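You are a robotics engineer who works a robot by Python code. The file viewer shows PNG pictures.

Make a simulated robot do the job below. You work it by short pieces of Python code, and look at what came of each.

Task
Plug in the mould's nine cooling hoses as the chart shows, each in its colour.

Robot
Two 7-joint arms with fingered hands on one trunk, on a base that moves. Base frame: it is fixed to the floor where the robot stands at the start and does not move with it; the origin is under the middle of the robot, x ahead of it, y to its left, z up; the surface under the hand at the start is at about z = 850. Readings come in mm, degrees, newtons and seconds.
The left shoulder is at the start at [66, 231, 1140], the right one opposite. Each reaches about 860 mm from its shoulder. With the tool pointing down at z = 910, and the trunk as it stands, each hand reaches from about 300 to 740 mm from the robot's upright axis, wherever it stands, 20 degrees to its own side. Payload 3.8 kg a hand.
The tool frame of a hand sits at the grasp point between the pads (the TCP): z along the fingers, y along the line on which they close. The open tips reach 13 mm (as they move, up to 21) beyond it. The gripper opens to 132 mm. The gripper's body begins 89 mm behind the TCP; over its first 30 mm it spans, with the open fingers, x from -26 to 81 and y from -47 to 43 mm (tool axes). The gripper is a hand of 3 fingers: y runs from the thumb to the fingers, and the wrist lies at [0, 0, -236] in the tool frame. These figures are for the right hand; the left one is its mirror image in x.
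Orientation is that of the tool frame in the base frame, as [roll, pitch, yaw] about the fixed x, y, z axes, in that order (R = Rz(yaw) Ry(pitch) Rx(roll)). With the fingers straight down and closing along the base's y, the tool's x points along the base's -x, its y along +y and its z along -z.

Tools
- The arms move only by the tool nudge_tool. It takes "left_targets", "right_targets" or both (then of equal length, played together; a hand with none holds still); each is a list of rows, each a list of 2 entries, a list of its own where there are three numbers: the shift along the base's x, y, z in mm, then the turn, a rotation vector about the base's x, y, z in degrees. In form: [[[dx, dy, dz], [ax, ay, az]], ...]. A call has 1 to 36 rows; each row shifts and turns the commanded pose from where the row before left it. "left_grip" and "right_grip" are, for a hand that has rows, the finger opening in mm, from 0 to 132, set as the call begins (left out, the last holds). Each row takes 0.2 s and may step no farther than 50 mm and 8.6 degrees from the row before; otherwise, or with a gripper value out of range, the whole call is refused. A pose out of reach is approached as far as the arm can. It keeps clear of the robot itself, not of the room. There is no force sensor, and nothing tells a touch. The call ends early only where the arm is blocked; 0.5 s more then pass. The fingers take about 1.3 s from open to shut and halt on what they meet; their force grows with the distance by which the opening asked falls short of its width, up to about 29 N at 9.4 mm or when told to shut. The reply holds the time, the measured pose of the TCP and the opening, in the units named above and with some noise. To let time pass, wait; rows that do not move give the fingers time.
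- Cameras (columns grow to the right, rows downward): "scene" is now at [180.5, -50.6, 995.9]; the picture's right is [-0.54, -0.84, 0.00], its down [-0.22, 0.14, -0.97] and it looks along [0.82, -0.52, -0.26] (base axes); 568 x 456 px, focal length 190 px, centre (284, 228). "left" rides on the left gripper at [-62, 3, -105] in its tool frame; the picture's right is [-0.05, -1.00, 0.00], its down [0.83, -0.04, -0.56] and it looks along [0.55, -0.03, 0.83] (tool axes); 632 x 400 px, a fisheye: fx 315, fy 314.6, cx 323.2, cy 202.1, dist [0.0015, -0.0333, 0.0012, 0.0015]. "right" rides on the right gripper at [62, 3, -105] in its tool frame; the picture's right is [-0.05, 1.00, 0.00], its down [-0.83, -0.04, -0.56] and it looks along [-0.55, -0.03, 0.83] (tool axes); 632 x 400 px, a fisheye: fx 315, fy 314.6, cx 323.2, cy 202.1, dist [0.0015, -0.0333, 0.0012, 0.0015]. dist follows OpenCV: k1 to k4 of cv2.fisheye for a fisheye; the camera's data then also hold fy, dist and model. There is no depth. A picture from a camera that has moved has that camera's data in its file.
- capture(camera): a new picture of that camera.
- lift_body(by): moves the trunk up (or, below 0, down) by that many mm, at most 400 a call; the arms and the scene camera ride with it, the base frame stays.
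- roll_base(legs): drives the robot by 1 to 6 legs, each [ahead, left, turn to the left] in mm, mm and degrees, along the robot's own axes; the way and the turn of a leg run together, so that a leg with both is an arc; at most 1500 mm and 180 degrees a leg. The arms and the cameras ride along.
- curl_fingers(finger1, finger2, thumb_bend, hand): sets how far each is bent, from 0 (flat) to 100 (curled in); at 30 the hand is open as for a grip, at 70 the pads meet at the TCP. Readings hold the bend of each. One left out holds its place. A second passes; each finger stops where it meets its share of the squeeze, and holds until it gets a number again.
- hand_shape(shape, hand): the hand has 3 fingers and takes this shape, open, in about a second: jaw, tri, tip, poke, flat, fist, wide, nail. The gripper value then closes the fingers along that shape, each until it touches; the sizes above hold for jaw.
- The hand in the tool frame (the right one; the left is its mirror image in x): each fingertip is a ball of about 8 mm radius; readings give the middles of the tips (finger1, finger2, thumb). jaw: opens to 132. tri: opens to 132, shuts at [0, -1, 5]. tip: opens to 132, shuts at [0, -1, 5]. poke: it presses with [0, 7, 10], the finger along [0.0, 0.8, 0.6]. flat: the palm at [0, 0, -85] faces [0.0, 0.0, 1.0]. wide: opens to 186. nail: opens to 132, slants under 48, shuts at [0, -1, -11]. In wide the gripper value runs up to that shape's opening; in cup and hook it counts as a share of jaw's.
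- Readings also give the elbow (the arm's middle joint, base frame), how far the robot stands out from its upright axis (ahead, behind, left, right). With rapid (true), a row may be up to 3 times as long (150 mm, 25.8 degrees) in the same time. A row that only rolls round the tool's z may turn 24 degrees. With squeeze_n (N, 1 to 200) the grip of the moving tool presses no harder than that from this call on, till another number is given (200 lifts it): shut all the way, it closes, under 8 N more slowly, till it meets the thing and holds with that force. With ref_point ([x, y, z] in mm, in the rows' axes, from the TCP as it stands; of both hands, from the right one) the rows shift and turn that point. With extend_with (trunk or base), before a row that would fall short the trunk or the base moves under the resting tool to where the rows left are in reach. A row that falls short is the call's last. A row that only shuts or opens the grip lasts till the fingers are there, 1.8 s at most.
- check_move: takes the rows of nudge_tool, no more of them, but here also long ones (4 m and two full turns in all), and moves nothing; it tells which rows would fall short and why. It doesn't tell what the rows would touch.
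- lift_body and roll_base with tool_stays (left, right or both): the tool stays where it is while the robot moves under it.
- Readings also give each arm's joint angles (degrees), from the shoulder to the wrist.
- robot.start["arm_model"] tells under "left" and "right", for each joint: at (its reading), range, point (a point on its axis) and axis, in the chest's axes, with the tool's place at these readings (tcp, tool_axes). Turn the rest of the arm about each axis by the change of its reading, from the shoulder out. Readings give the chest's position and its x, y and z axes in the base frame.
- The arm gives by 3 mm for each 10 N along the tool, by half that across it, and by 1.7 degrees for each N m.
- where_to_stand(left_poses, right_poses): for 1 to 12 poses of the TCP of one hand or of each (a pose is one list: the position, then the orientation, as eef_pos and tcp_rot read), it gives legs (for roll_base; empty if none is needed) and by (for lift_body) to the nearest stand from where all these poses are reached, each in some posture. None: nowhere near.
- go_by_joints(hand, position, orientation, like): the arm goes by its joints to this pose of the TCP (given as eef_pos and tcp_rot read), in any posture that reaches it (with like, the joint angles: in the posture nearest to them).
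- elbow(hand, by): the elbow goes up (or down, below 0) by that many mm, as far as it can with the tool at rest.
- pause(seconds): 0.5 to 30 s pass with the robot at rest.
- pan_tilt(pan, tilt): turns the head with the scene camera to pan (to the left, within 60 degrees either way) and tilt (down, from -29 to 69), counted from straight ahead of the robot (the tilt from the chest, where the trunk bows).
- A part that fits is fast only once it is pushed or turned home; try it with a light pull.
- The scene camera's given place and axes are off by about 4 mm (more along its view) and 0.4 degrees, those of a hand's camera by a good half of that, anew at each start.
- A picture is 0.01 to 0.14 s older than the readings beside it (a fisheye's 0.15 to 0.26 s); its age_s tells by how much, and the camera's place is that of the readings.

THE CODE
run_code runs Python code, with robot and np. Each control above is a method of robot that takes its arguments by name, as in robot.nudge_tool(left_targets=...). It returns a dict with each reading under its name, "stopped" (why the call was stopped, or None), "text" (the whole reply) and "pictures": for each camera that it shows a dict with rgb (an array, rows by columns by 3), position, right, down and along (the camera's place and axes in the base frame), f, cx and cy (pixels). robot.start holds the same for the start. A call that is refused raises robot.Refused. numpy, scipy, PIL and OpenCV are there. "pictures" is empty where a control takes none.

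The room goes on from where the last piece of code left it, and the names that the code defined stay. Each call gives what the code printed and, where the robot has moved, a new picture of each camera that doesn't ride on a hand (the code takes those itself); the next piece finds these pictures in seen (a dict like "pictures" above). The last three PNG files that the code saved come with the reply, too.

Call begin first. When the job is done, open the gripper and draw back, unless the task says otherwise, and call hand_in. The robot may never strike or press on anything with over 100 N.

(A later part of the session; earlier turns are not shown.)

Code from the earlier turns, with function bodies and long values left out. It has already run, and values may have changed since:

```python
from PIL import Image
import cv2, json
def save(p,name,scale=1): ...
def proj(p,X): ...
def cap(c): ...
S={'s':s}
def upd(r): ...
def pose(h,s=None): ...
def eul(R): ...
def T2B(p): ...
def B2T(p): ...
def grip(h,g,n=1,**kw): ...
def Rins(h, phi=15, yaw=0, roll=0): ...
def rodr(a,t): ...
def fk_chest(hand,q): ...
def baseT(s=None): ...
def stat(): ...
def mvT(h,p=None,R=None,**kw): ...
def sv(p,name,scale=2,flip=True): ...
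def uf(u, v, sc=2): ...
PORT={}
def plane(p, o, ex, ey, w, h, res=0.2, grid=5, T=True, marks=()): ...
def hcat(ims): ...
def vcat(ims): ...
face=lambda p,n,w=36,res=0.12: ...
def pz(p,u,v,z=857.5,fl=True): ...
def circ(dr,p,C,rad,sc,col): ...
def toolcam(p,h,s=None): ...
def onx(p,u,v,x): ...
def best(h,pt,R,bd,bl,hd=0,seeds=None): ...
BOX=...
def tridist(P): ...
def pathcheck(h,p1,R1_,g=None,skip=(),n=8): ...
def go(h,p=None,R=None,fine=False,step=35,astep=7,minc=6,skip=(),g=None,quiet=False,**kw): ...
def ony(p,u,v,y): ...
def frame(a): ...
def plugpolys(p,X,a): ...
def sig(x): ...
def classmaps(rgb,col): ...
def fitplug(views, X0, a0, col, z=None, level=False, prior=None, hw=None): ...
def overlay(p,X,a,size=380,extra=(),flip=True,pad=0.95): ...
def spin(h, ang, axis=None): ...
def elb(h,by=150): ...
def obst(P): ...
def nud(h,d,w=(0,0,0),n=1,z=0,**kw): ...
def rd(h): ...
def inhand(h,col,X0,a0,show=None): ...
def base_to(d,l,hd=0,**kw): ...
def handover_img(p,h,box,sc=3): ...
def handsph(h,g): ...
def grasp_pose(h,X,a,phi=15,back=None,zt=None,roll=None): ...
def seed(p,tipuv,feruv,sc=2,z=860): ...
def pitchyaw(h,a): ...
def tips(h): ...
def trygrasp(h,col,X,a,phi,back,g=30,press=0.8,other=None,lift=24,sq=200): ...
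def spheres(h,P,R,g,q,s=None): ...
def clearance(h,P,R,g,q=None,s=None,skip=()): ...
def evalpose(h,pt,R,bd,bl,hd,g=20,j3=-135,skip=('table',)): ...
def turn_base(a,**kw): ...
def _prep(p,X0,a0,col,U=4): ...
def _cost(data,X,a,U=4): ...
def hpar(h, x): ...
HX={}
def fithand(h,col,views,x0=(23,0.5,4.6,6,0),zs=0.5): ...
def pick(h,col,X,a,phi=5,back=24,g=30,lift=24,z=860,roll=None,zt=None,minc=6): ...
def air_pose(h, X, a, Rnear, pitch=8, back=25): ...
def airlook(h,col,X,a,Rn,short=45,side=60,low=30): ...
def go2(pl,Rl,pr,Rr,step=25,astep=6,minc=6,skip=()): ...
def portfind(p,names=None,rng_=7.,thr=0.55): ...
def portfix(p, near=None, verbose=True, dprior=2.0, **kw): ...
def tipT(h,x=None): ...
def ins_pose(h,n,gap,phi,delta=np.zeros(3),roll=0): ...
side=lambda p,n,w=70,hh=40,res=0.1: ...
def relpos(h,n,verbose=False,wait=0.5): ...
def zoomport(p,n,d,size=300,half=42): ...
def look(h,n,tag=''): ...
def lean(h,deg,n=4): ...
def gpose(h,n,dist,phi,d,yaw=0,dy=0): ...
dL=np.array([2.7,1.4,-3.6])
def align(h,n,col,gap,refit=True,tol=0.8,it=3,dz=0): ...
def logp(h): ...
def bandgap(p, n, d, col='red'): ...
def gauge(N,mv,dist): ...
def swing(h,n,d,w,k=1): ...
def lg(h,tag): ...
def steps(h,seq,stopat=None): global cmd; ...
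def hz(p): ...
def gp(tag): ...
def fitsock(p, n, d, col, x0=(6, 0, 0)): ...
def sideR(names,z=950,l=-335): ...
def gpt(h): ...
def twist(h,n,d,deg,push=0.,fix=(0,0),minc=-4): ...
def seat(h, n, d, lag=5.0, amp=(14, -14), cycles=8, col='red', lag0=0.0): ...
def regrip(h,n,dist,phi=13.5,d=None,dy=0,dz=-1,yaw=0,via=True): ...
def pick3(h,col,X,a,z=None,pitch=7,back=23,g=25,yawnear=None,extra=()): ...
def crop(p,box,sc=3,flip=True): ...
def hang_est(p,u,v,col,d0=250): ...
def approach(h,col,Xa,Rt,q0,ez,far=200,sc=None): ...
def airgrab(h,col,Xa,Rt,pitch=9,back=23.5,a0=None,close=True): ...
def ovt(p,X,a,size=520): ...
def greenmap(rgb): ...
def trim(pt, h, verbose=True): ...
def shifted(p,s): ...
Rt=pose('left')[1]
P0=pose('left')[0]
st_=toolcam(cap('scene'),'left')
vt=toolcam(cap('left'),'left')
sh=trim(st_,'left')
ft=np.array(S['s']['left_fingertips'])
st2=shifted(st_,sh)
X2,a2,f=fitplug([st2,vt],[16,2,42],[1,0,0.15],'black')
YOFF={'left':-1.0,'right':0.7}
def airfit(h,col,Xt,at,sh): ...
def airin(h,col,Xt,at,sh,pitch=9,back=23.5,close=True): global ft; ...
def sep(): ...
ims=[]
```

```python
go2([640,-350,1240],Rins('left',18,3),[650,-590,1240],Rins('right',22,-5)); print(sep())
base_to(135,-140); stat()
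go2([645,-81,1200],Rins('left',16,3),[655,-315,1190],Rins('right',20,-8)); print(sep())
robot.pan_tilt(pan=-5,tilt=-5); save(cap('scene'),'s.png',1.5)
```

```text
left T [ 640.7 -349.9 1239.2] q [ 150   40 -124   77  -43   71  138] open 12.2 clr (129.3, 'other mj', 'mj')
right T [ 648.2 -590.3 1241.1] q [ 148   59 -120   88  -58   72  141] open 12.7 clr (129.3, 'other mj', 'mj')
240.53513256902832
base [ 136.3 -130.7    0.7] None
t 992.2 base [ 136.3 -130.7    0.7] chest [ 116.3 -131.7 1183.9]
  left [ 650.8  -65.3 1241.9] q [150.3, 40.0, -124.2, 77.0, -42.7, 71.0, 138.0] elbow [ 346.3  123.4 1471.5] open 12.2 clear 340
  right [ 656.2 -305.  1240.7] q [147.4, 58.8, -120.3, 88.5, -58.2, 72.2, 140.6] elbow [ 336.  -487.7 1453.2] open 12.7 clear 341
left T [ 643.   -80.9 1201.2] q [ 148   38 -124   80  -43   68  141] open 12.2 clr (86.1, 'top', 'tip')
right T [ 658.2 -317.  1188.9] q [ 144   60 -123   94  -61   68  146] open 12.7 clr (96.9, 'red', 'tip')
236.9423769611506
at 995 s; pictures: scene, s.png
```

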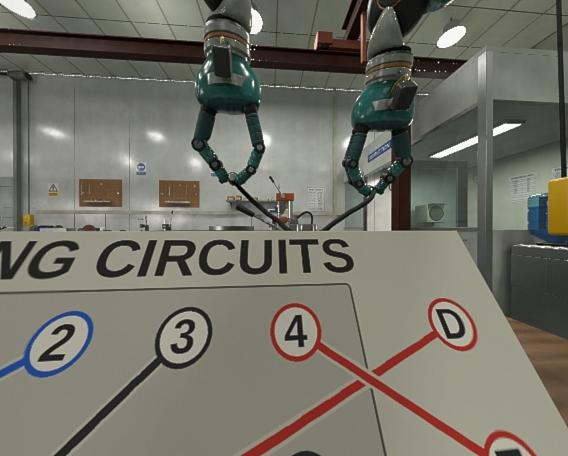

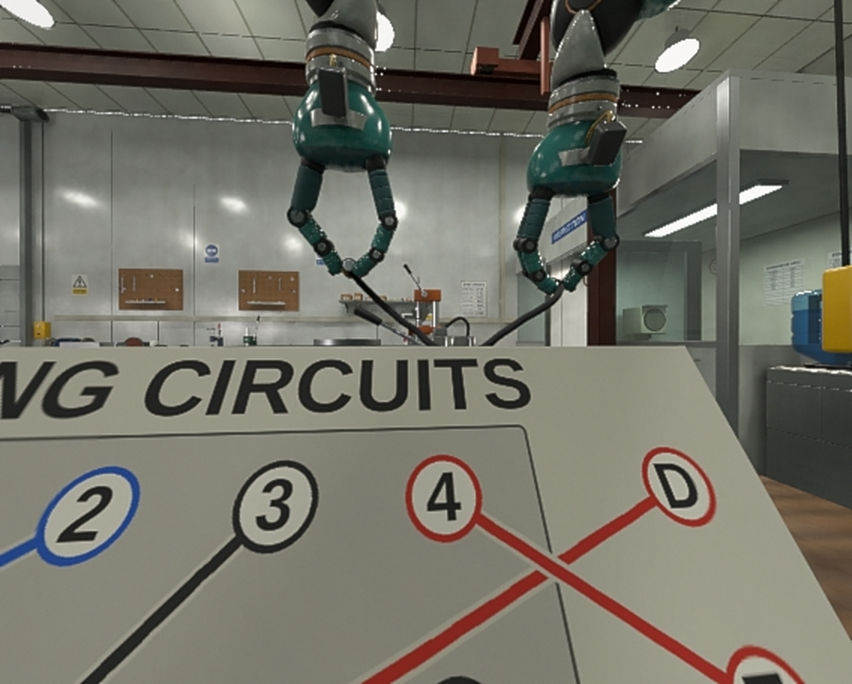

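```python
import inspect
stat()
```

```text
t 994.0 base [ 136.4 -130.6    0.7] chest [ 116.2 -131.8 1183.9]
  left [ 643.   -80.9 1201.2] q [148.2, 37.9, -124.3, 80.2, -42.8, 67.8, 141.1] elbow [ 356.3  113.3 1463.9] open 12.2 clear 322
  right [ 658.2 -317.  1188.9] q [144.4, 59.6, -122.7, 93.6, -61.1, 67.5, 146.1] elbow [ 345.  -493.5 1442.1] open 12.7 clear 304
at 995 s; pictures: none, as the robot has not moved
```

```python
p=cap('scene'); Image.fromarray(p['rgb']).resize((1136,912)).save('v0.png')
```

```text
at 995 s; pictures: v0.png
```

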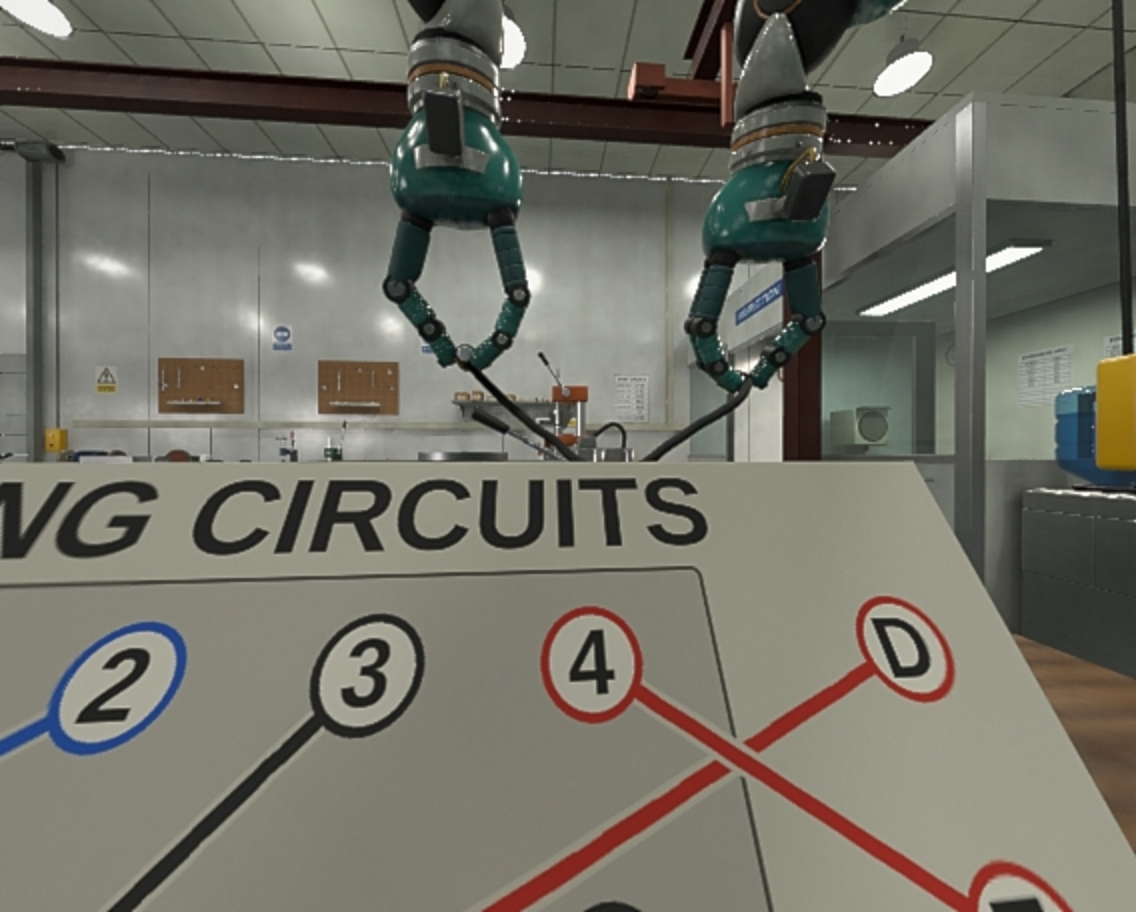

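```python
go2([635,-81,1120],Rins('left',15,3),[640,-310,1130],Rins('right',18,-8))
elb('left')
go2([635,-81,1000],Rins('left',14,3),[640,-305,1040],Rins('right',16,-8))
pl=cap('left'); pr=cap('right'); sv(pl,'v0.png'); sv(pr,'v1.png')
```

```text
left T [ 634.9  -82.8 1118.3] q [ 145   37 -127   90  -47   56  148] open 12.2 clr (36.6, 'top', 'tip')
right T [ 638.5 -311.2 1130.4] q [ 142   60 -124  101  -64   62  152] open 12.7 clr (61.7, 'red', 'tip')
left elbow [ 355.7   79.2 1464.3] q [ 150   31 -137   89  -34   51  139] None
left T [ 632.4  -79.8 1002.3] q [ 140   28 -138   95  -46   38  150] open 12.2 clr (24.0, 'chart', 'cam')
right T [ 639.8 -303.9 1038.6] q [ 135   55 -129  105  -70   51  159] open 12.7 clr (30.4, 'chart', 'cam')
at 999 s; pictures: scene, v0.png, v1.png
```

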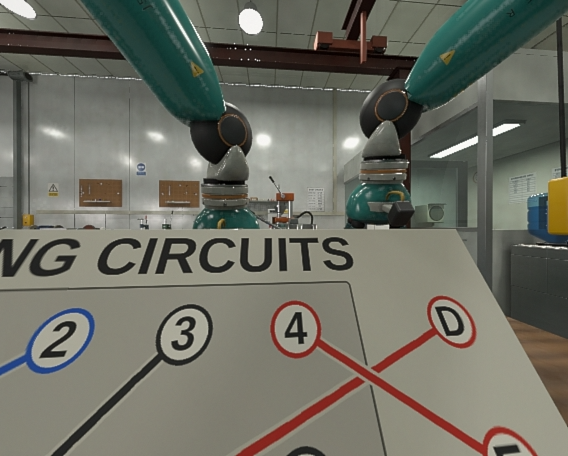

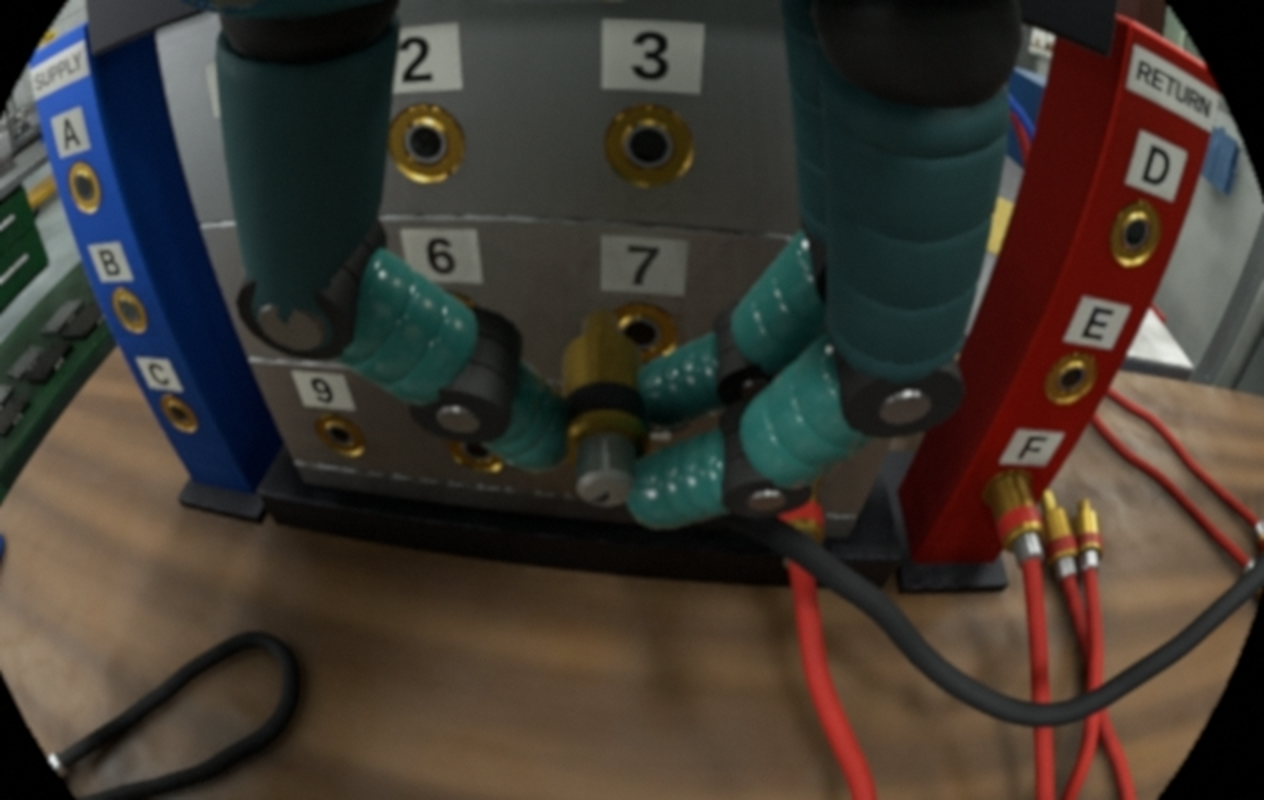

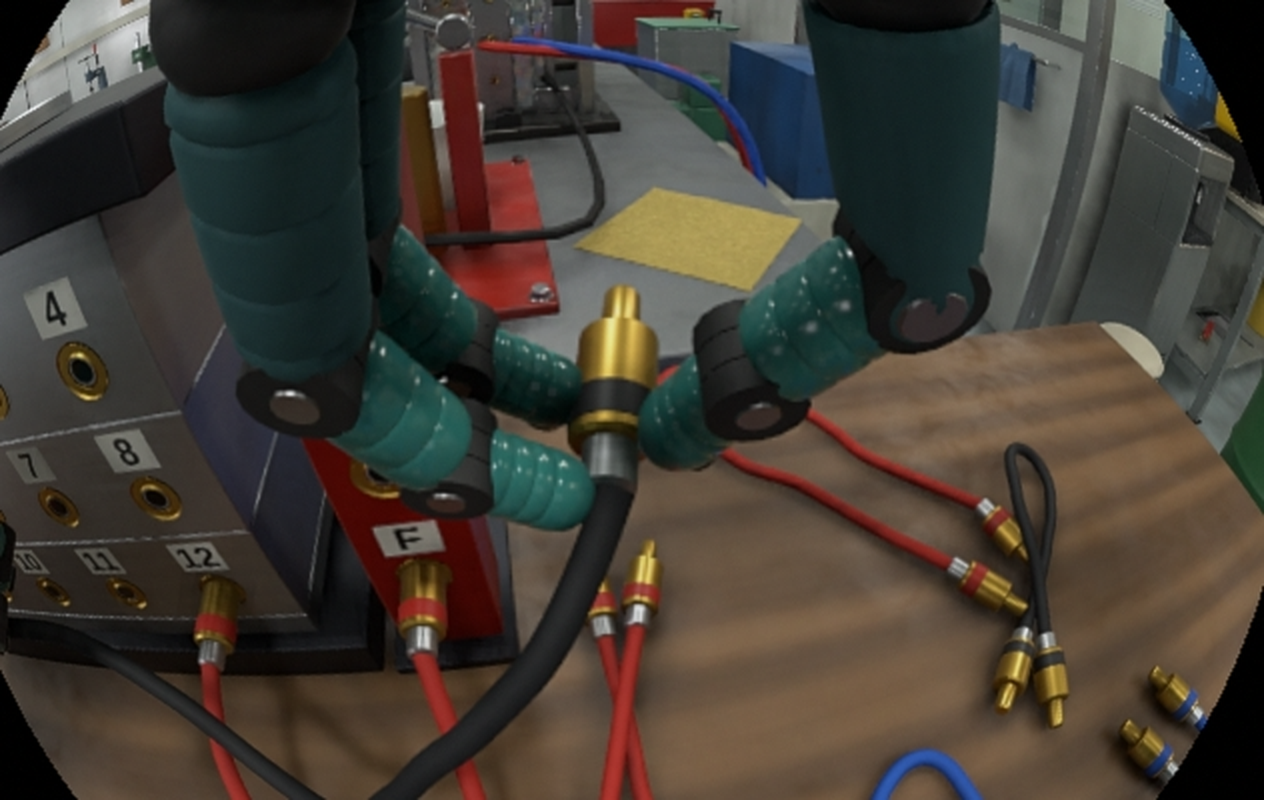

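```python
go('right',[635,-265,1000],Rins('right',12,25),step=15)
upd(robot.pause(seconds=0.7)); pl=cap('left'); pr=cap('right'); sv(pl,'v0.png'); sv(pr,'v1.png')
```

```text
right T [ 633.5 -263.1 1000.8] err [-1.5  1.9  0.8] ang 0.3 q [ 125   55 -120  102  -68   50  124] open 12.7 clr (35.4, 'chart', 'cam') path 26.7
at 1002 s; pictures: scene, v0.png, v1.png
```

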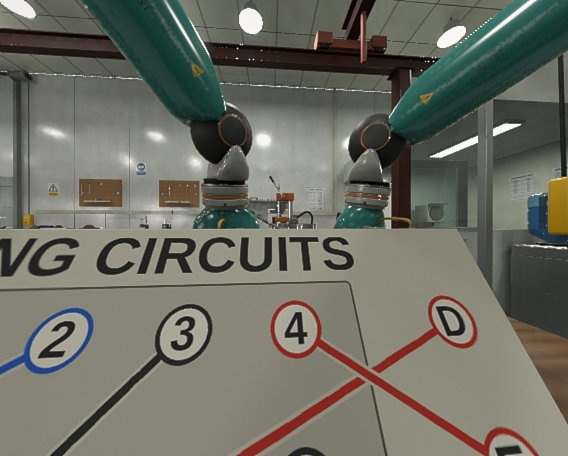

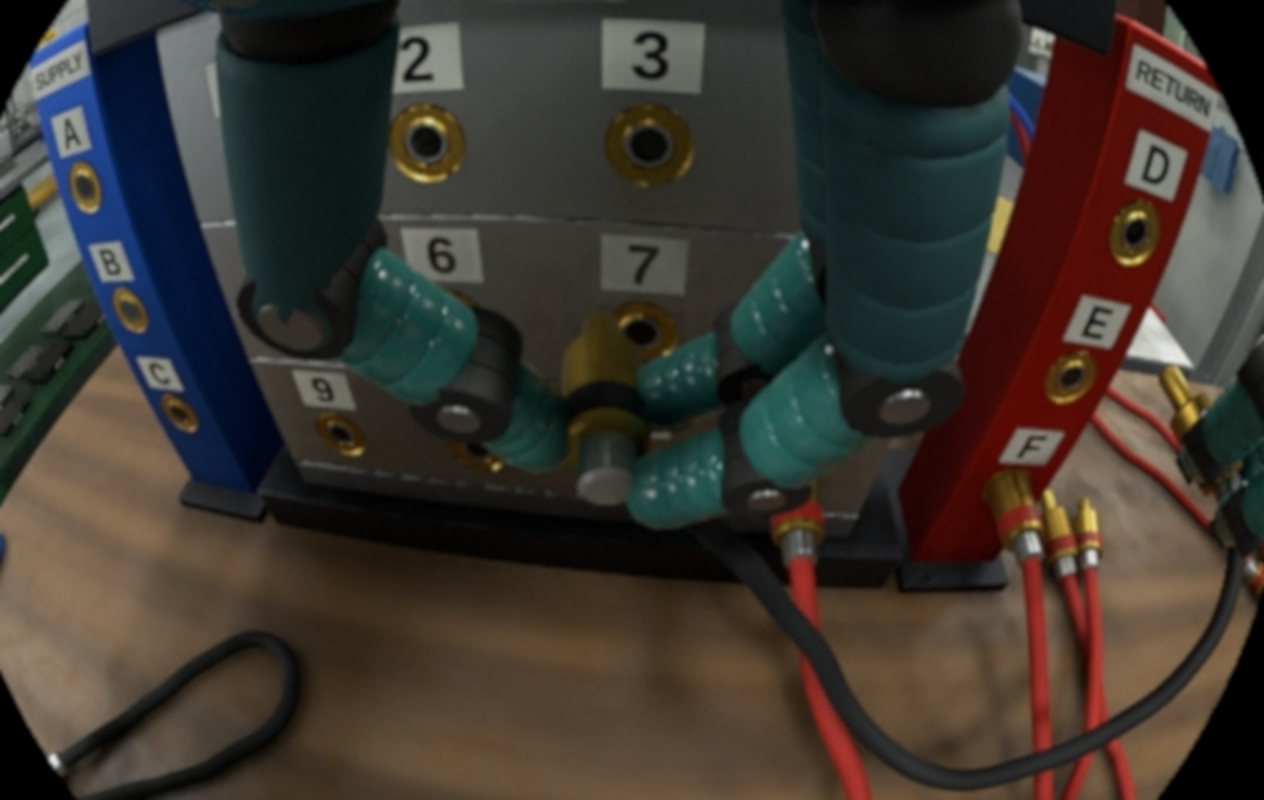

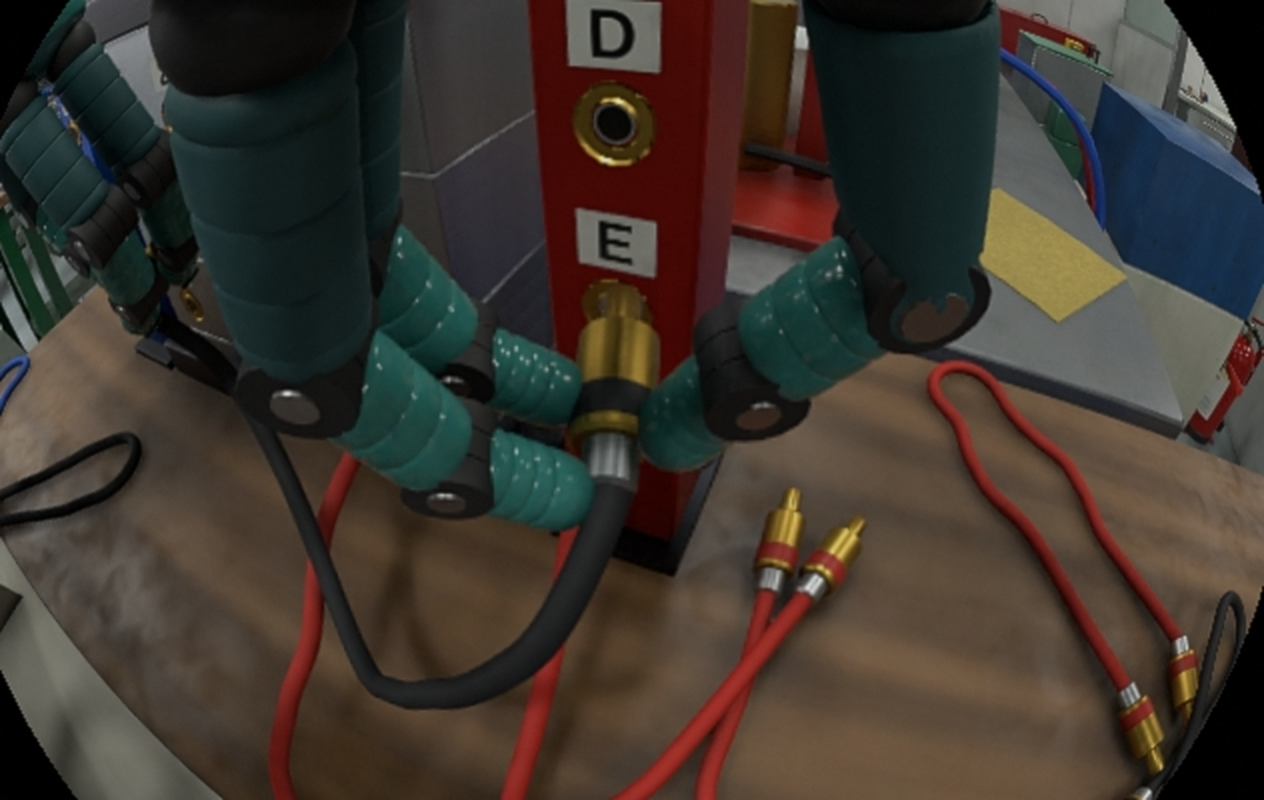

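```python
go2([635,-81,963],Rins('left',14,3),[635,-275,1000],Rins('right',12,10),step=12)
upd(robot.pause(seconds=0.7)); pl=cap('left'); v=toolcam(pl,'left'); Xh,ah=fithand('left','black',[v],x0=HX['left']); 
d,o=portfix(pl,'11'); print(S['s']['left_fingertips'],S['s']['left_opening'])
hcat([overlay(v,Xh,ah,500)]).save('v1.png'); sv(pl,'v0.png')
print(ins_pose('left','11',17,13.5,d))
```

```text
left T [636.8 -79.8 962.6] q [ 137   24 -140   94  -47   33  152] open 12.2 clr (41.5, 'top', 'box')
right T [ 635.4 -277.6 1000.8] q [ 127   53 -123  102  -69   50  140] open 12.7 clr (30.8, 'chart', 'cam')
left in hand: back 25.5 y -1.7 z 5.1 pitch 13.9 yaw -5.3 f -7.0
delta [ 1.5  1.6 -2.9] {'A': (0.69, 1.5), 'D': (0.84, 1.1), 'E': (0.83, 0.4), '6': (0.78, 0.6), '7': (0.83, 0.2)}
[[-11.9, 12.8, 4.4], [11.9, 12.3, 5.3], [-0.1, -13.7, 3.3]] 12.2
(array([644.7, -80.9, 918.4]), array([[ 0.9, -0.4,  0.2],
       [-0.4, -0.9, -0.1],
       [ 0.2,  0. , -1. ]]))
at 1004 s; pictures: scene, v1.png, v0.png
```

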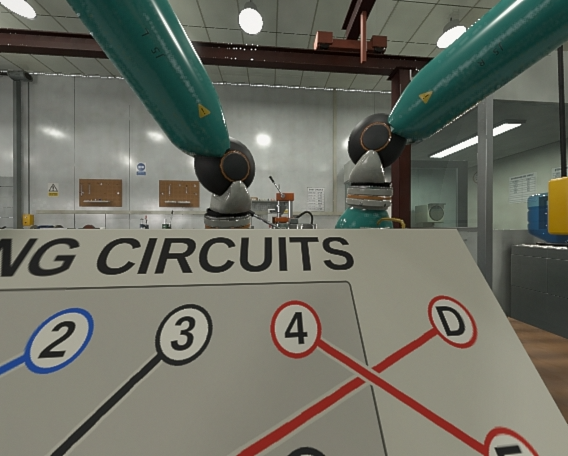

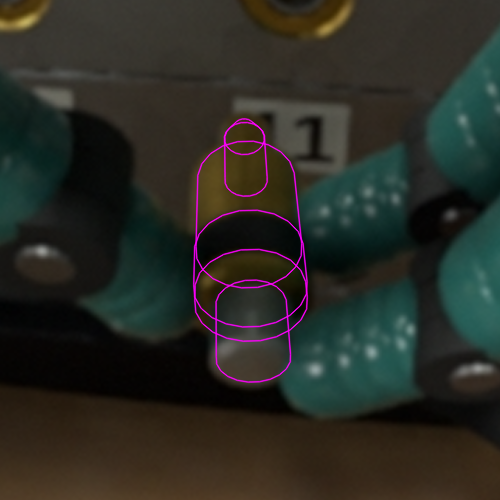

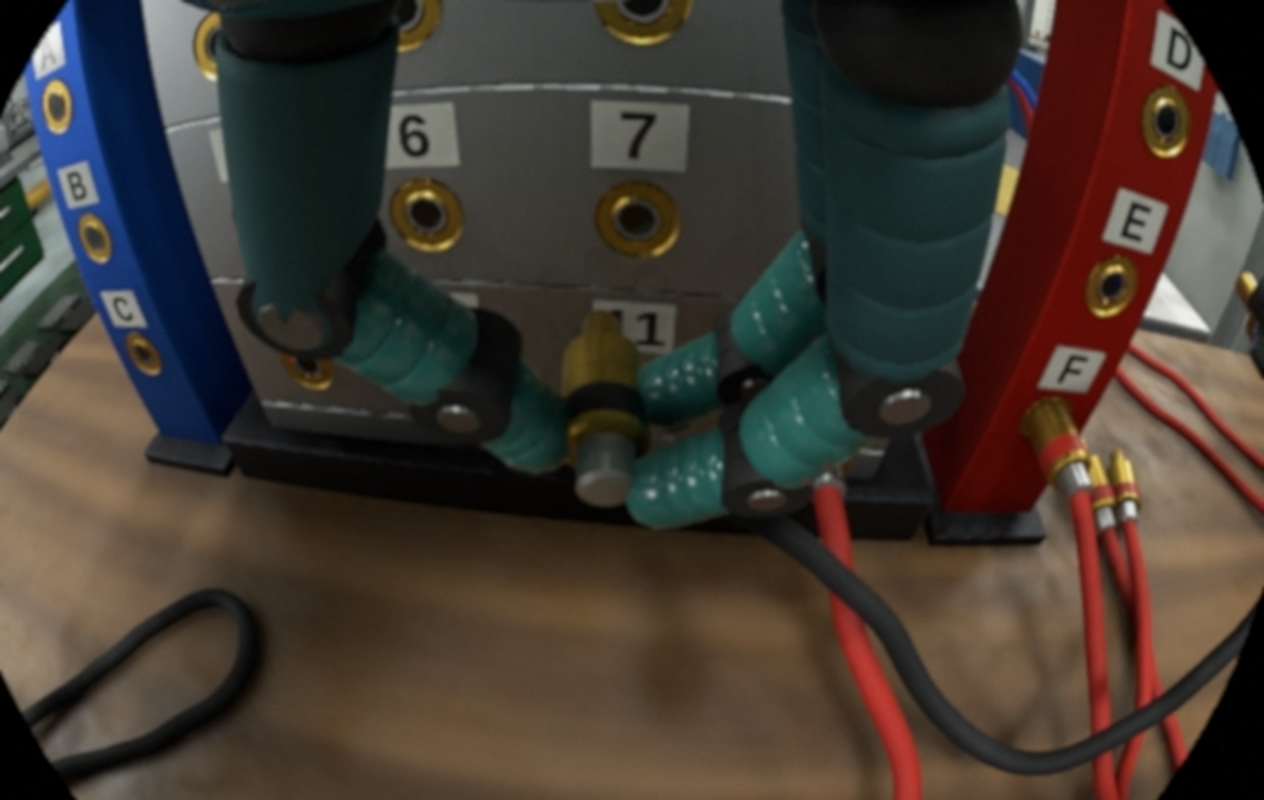

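```python
h='left'; n='11'; HX[h]=np.array([25.5,-2.3,5.0,13.7,-4.5])
P,R=ins_pose(h,n,17,13.5,dL); 
go2(P+[-3,0,12],R,[635,-265,985],Rins('right',12,10),step=12,skip=('table',))
go(h,P,R,fine=True,skip=('table',),step=10)
p,d=align(h,n,'black',17,refit=False); ims=[zoomport(p,n,d,400)]
pr=cap('right'); sv(pr,'v1.png')
p,d=align(h,n,'black',4); ims.append(zoomport(p,n,d,400)); hcat(ims).save('v0.png')
```

```text
left T [644.5 -82.9 931.9] q [ 132   24 -139   92  -50   31  146] open 12.0 clr (37.9, 'mould', 'tip')
right T [ 637.5 -264.7  985.3] q [ 126   51 -123  102  -70   48  142] open 12.7 clr (29.6, 'rib', 'cam')
left T [646.7 -82.5 917.3] err [ 0.8 -0.7 -0.1] ang 0.1 q [ 130   22 -140   91  -50   30  146] open 11.9 clr (35.6, 'mould', 'tip') path 36.4
 gap 17 err [ 1.  -0.8 -1.5] axis [100.   -0.1  -0.5] d [ 2.4  1.6 -2.3] 5
 gap 17 err [-1.6  0.9  0.7] axis [100.   -0.1  -0.3] d [ 2.8  0.5 -3.4] 5
 gap 17 err [-0.2 -1.2  0.9] axis [100.   -0.1  -0.5] d [ 3.1  1.4 -3.6] 5
 gap 4 err [-11.2  -0.4  -0.4] axis [100.   -0.1  -0.3] d [ 2.6  1.5 -3.5] 5
 gap 4 err [-1.4  1.2 -0.1] axis [100.    0.5  -0.5] d [ 3.6  1.6 -3. ] 5
 gap 4 err [ 1.7 -1.8 -0.7] axis [100.    0.5  -0.5] d [ 2.3  2.2 -3.4] 4
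at 1015 s; pictures: scene, v1.png, v0.png
```

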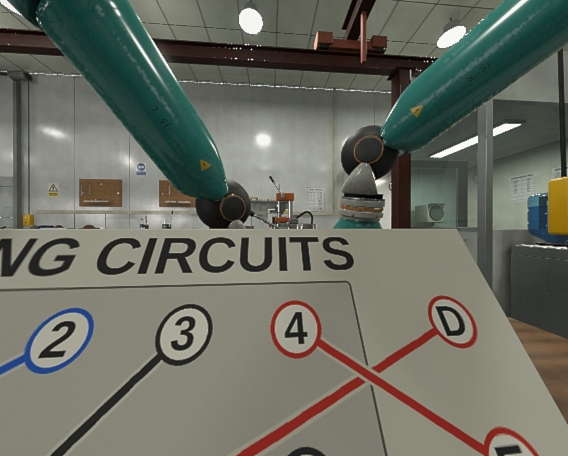

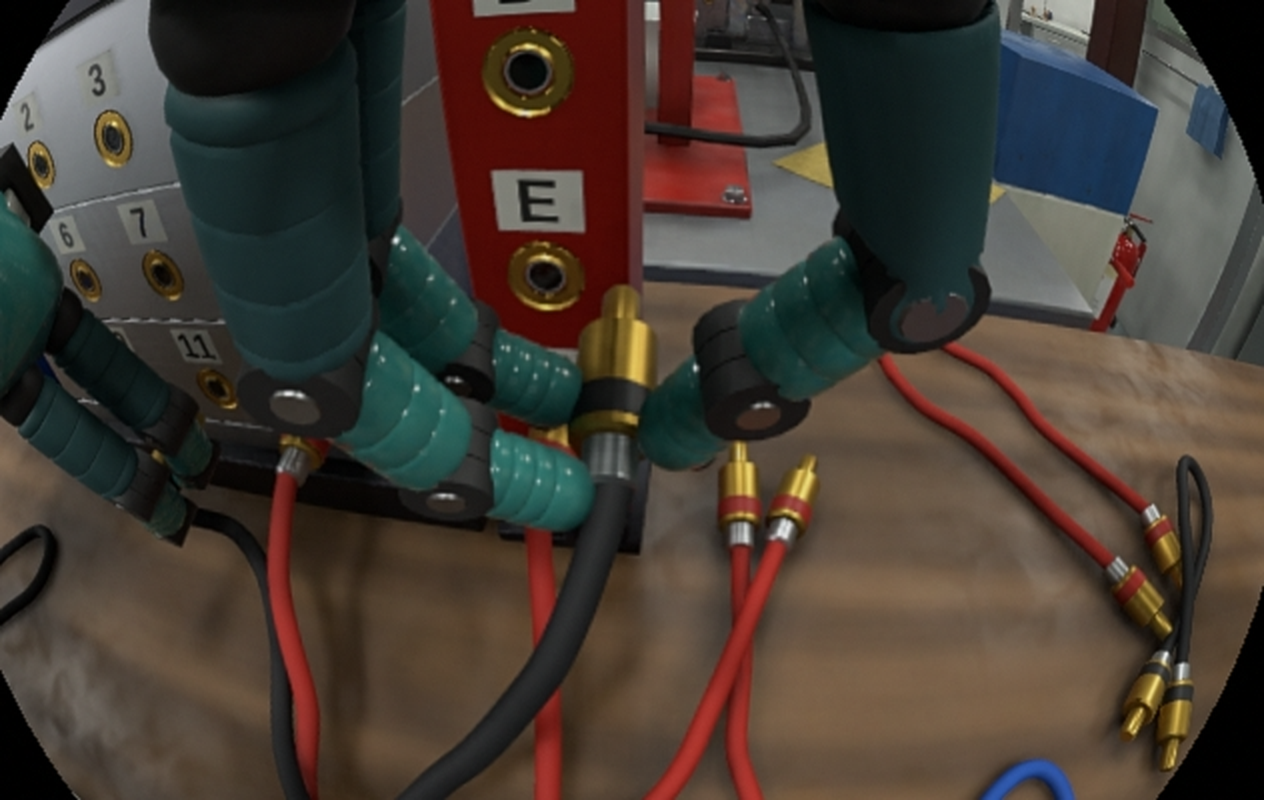

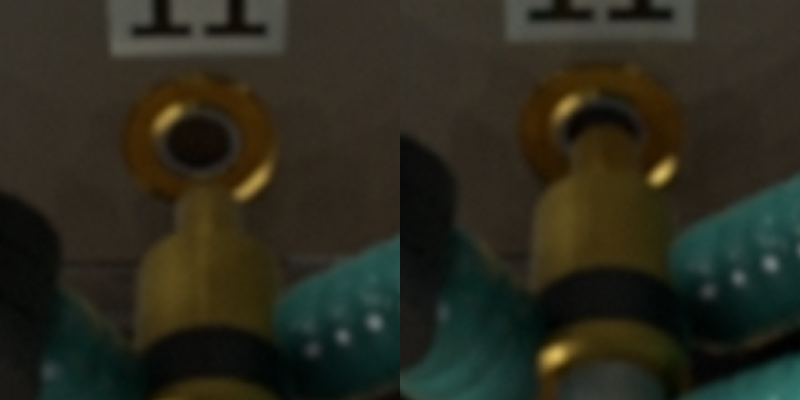

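```python
e,p,d=relpos(h,n,True); print(e)
Xh,ah=hpar(h,HX[h]); P_,R_=pose(h)
hcat([zoomport(p,n,d,500,half=30),overlay(p,P_+R_@Xh,R_@ah,500,extra=[T2B(PORT[n]+d)])]).save('v0.png')
```

```text
delta [ 2.6  1.7 -3. ] {'E': (0.81, 0.7), '5': (0.81, 0.8), '7': (0.86, 0.2), '9': (0.73, 0.5)}
[-4.2  1.4 -1.1]
at 1015 s; pictures: scene, v0.png
```

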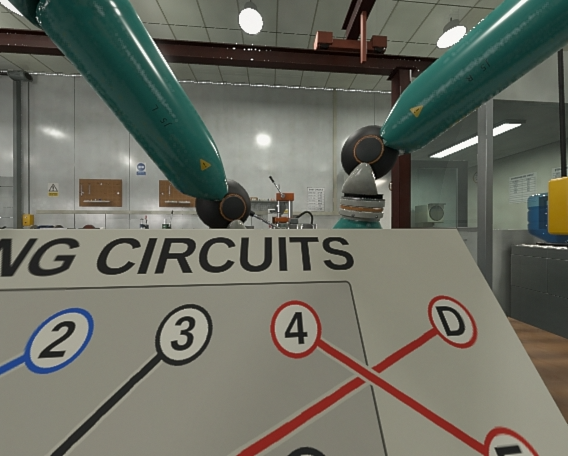

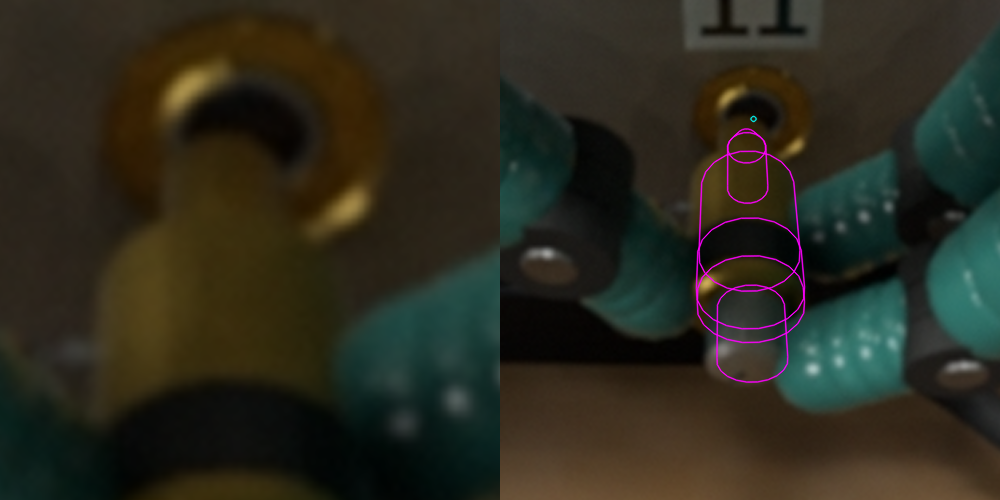

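```python
nud(h,[0,-1.2,0.2],z=2); e,p,d=relpos(h,n); print(e); ims=[zoomport(p,n,d,300,half=36)]
p0=B2T(pose(h)[0]); cmd=0; t0_=e
steps(h,[2,2,2,2,2,2]); look(h,n,'fed')
hcat(ims).save('v0.png')
```

```text
[-3.8  0.9  0.3]
pos/lag: 0.3/1.7 5.0/-1.0 6.7/-0.7 7.9/0.1 9.0/1.0 9.3/2.7
fed grasp pt - port [-35.8  -2.    0.1] lean 13.3 open 12.0 [[-11.9, 12.8, 4.4], [11.8, 14.1, 5.2], [-0.1, -13.7, 3.3]]
at 1020 s; pictures: scene, v0.png
```

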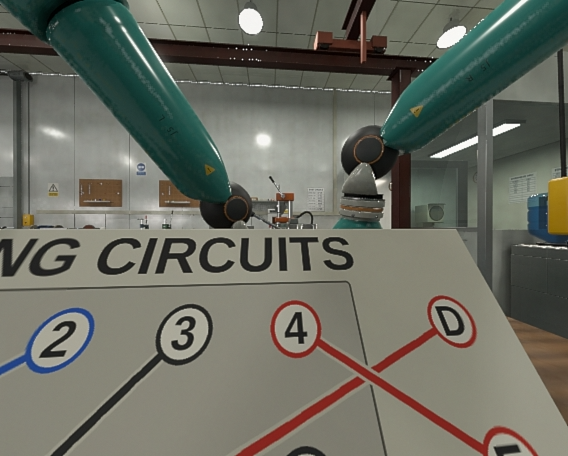

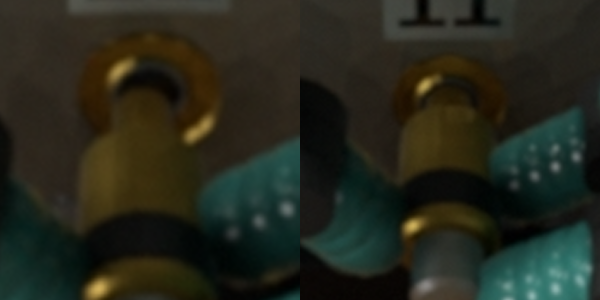

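```python
ims=[]
steps(h,[1.5,1.5]); look(h,n,'fed')
logp(h)
hcat(ims).save('v0.png')
```

```text
pos/lag: 11.5/2.0 13.6/1.4
fed grasp pt - port [-31.3  -2.9   1.5] lean 12.9 open 12.0 [[-11.9, 12.8, 4.4], [11.8, 14.1, 5.2], [-0.1, -13.7, 3.3]]
cmd 15.0 moved [13.6 -1.5  0.2] lag 1.4 depth 9.8 lean 12.9 open 12.0
at 1022 s; pictures: scene, v0.png
```

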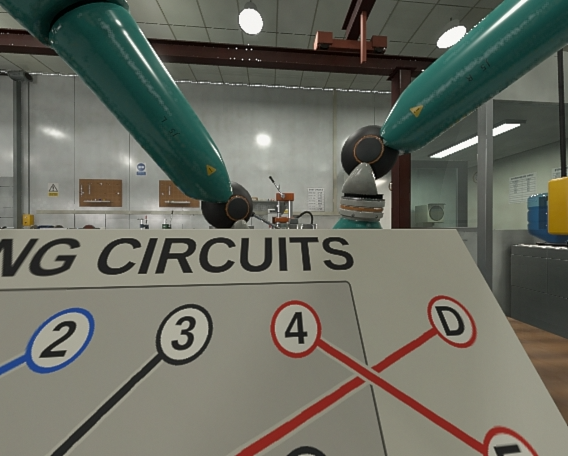

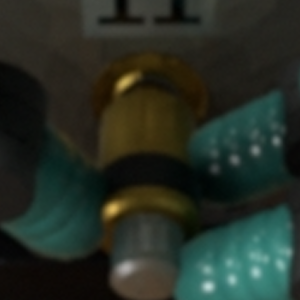

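```python
ims=[]
nud(h,[0,0.7,-0.7]); steps(h,[1.5,1.5]); g_,p,d=look(h,n,'fed'); print('bandgap',bandgap(p,n,d,'black'))
logp(h)
hcat(ims).save('v0.png')
```

```text
pos/lag: 13.8/2.7 13.8/4.2
fed grasp pt - port [-31.6  -0.4  -0.5] lean 13.0 open 12.0 [[-11.9, 12.8, 4.4], [11.8, 14.1, 5.2], [-0.1, -13.7, 3.3]]
bandgap 7.399999999999913
cmd 18.0 moved [13.8 -0.  -1.2] lag 4.2 depth 10.0 lean 13.0 open 12.0
at 1024 s; pictures: scene, v0.png
```

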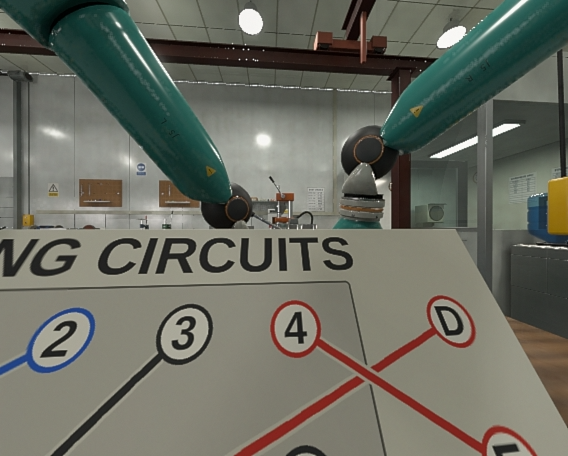

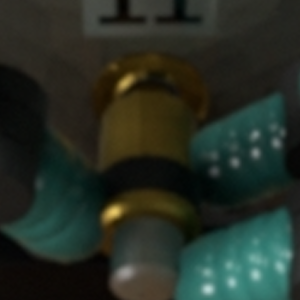

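```python
print(BOX)
ims=[]
nud(h,[-3.5,0,0],n=2); grip(h,26,n=3)
d=regrip(h,n,28,phi=13.5,dy=0,dz=-0.7,yaw=0,via=False)
p=cap(h); print('bandgap',bandgap(p,n,d,'black'))
hcat(ims).save('v0.png')
```

```text
{'mould': ([702, -172, 852], [870, 70, 1080]), 'top': ([693, -201, 1085], [885, 97, 1113]), 'bplate': ([691, -205, 852], [885, 100, 878]), 'red': ([702, -260, 852], [752, -212, 1098]), 'blue': ([702, 109, 852], [752, 157, 1100]), 'redb': ([690, -274, 852], [775, -205, 860]), 'blueb': ([690, 102, 852], [775, 168, 860]), 'pipeR': ([750, -256, 852], [825, -216, 935]), 'pipeB': ([750, 113, 852], [825, 153, 935]), 'table': ([298, -850, 800], [888, 338, 852.0])}
gripped grasp pt - port [-28.2  -4.7  -2.8] lean 13.4 open 13.2 [[-12.2, 13.3, 3.5], [12.2, 15.3, 5.3], [-0.4, -13.4, 3.1]]
bandgap 9.599999999999905
at 1037 s; pictures: scene, v0.png
```

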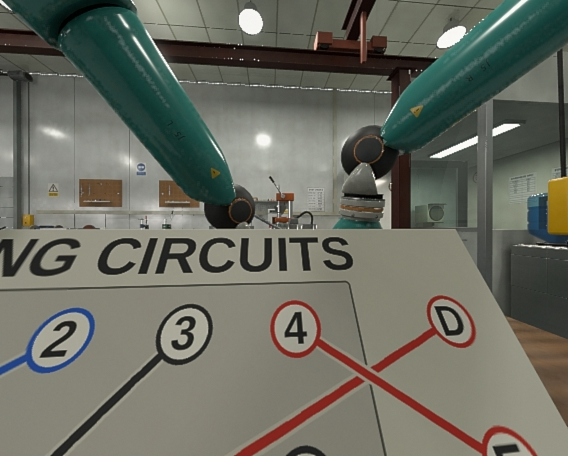

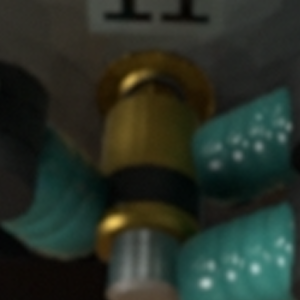

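```python
ims=[]
g_,p,d=look(h,n); print(d); v=toolcam(p,h); Xh,ah=fithand(h,'black',[v],x0=(21,0,4.6,13,0)); t,a=tipT(h); print(t-PORT[n]-d,a*100)
ims.append(overlay(v,Xh,ah,300)); hcat(ims).save('v0.png'); sv(cap('right'),'v1.png')
```

```text
grasp pt - port [-28.1  -4.5  -2.9] lean 13.4 open 13.1 [[-12.2, 13.3, 3.5], [12.2, 15.3, 5.3], [-0.4, -13.4, 3.1]]
[ 2.4  2.8 -2.7]
left in hand: back 23.9 y -5.6 z 5.2 pitch 1.1 yaw -4.0 f -10.2
[9.9 3.2 4.8] [97.5  6.8 21.2]
at 1037 s; pictures: scene, v0.png, v1.png
```

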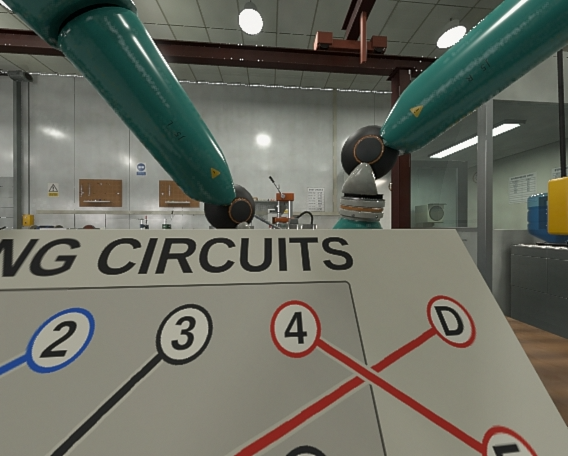

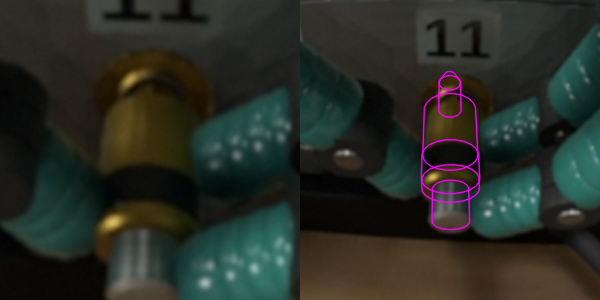

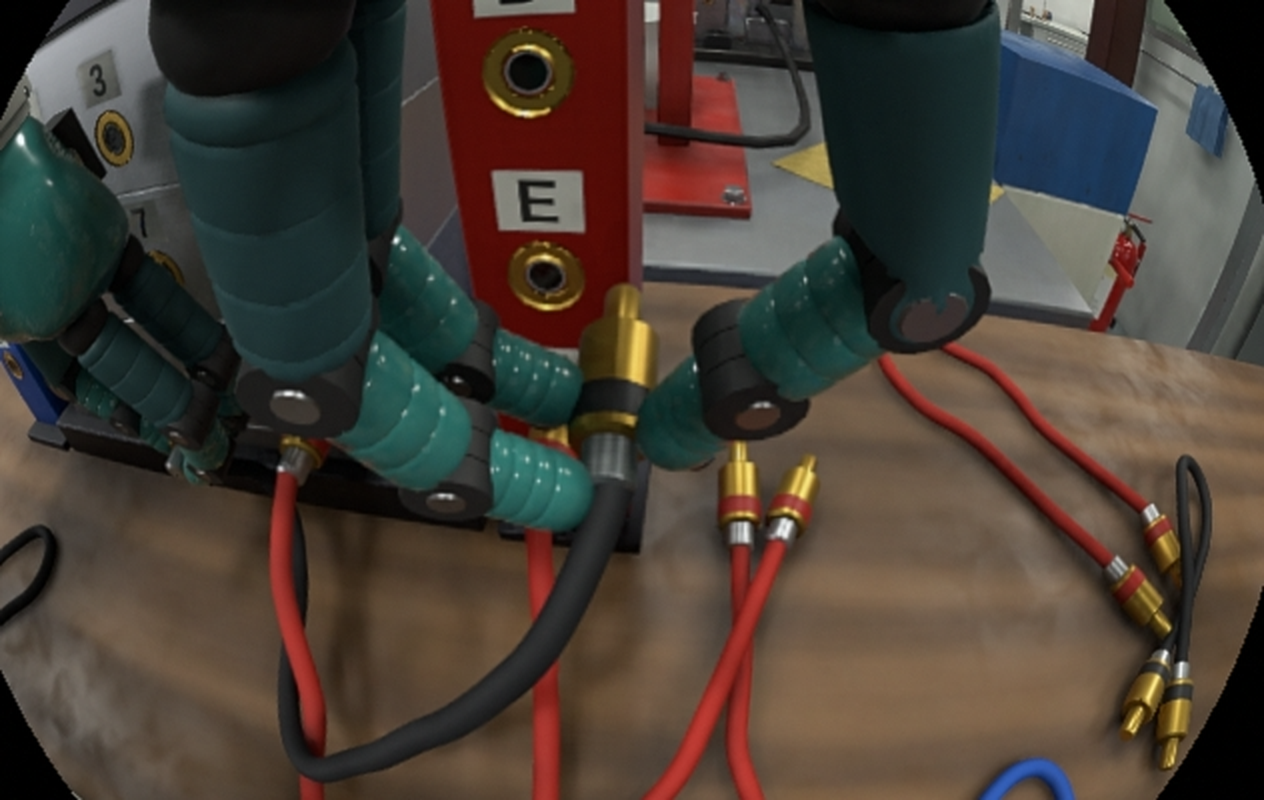

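```python
ims=[]
nud(h,[0,2.0,2.0],n=2,z=1)
g_,p,d=look(h,n); print(d,'bandgap',bandgap(p,n,d,'black'))
hcat(ims).save('v0.png'); sv(p,'v1.png')
```

```text
grasp pt - port [-28.9  -2.3  -0.9] lean 13.3 open 13.0 [[-12.2, 13.3, 3.5], [12.2, 15.3, 5.3], [-0.4, -13.4, 3.1]]
[ 3.   2.1 -2.9] bandgap 8.599999999999909
at 1038 s; pictures: scene, v0.png, v1.png
```

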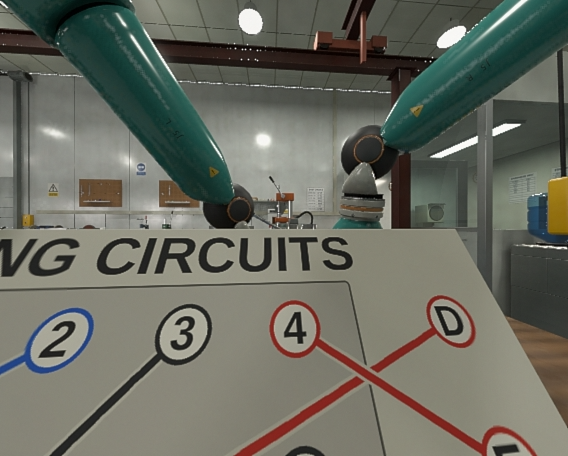

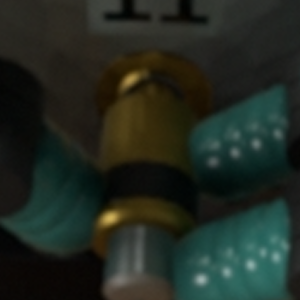

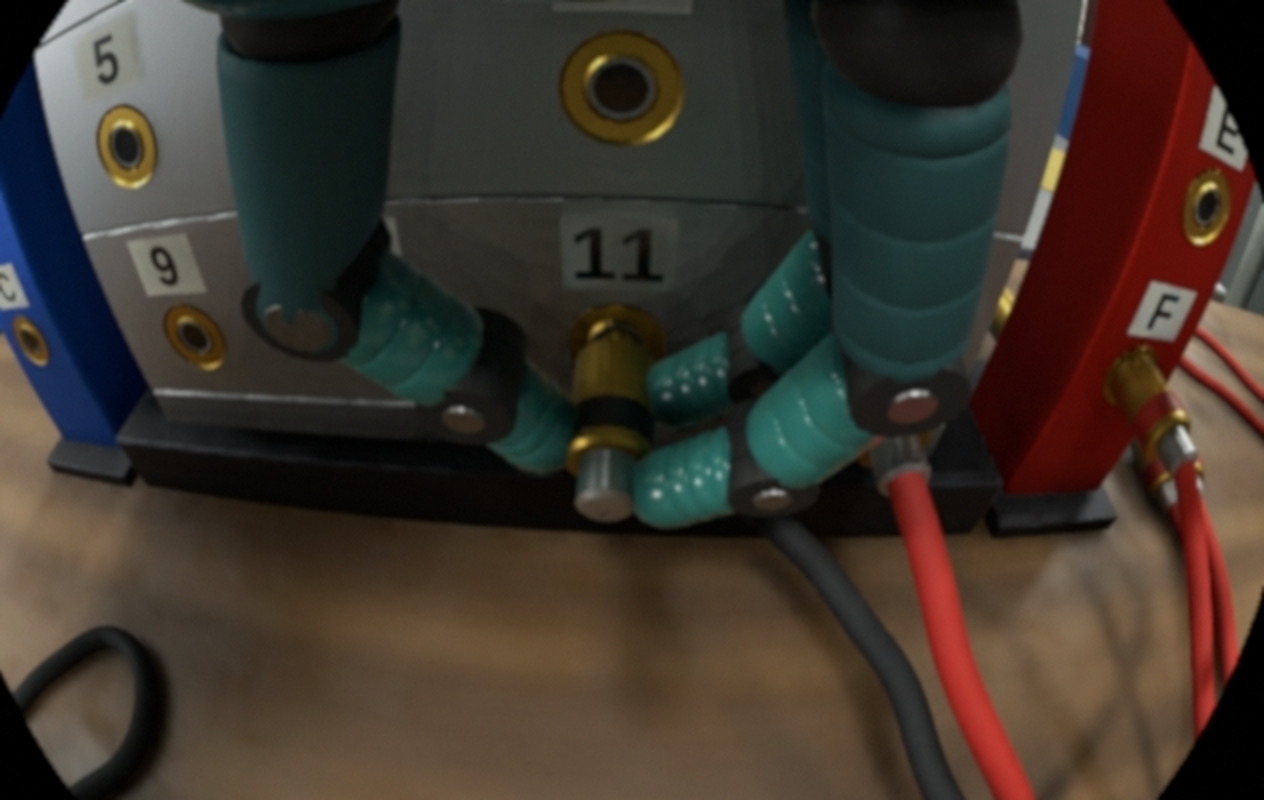

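```python
ims=[]
nud(h,[0,-0.3,0.8])
adv=seat(h,n,np.array([2.7,0,-2.8]),amp=(14,-14),col='black')
g_,p,d=look(h,n); print('bandgap',bandgap(p,n,d,'black'))
hcat(ims).save('v0.png'); sv(p,'v1.png')
```

```text
pushed 0.5 2.4(0.1,0.1) 5.1(0.5,1.5) 7.6(0.5,2.5) 6.4(1.6,0.8) 7.6(1.1,1.9) end 6.1 lag 6.4
 grasp pt - port [-22.2  -0.8   2.9] lean 13.2 open 13.5 [[-12.3, 14.0, 3.5], [11.2, 15.9, 5.7], [0.4, -11.8, 1.6]]
bandgap -0.9000000000000554
at 1052 s; pictures: scene, v0.png, v1.png
```

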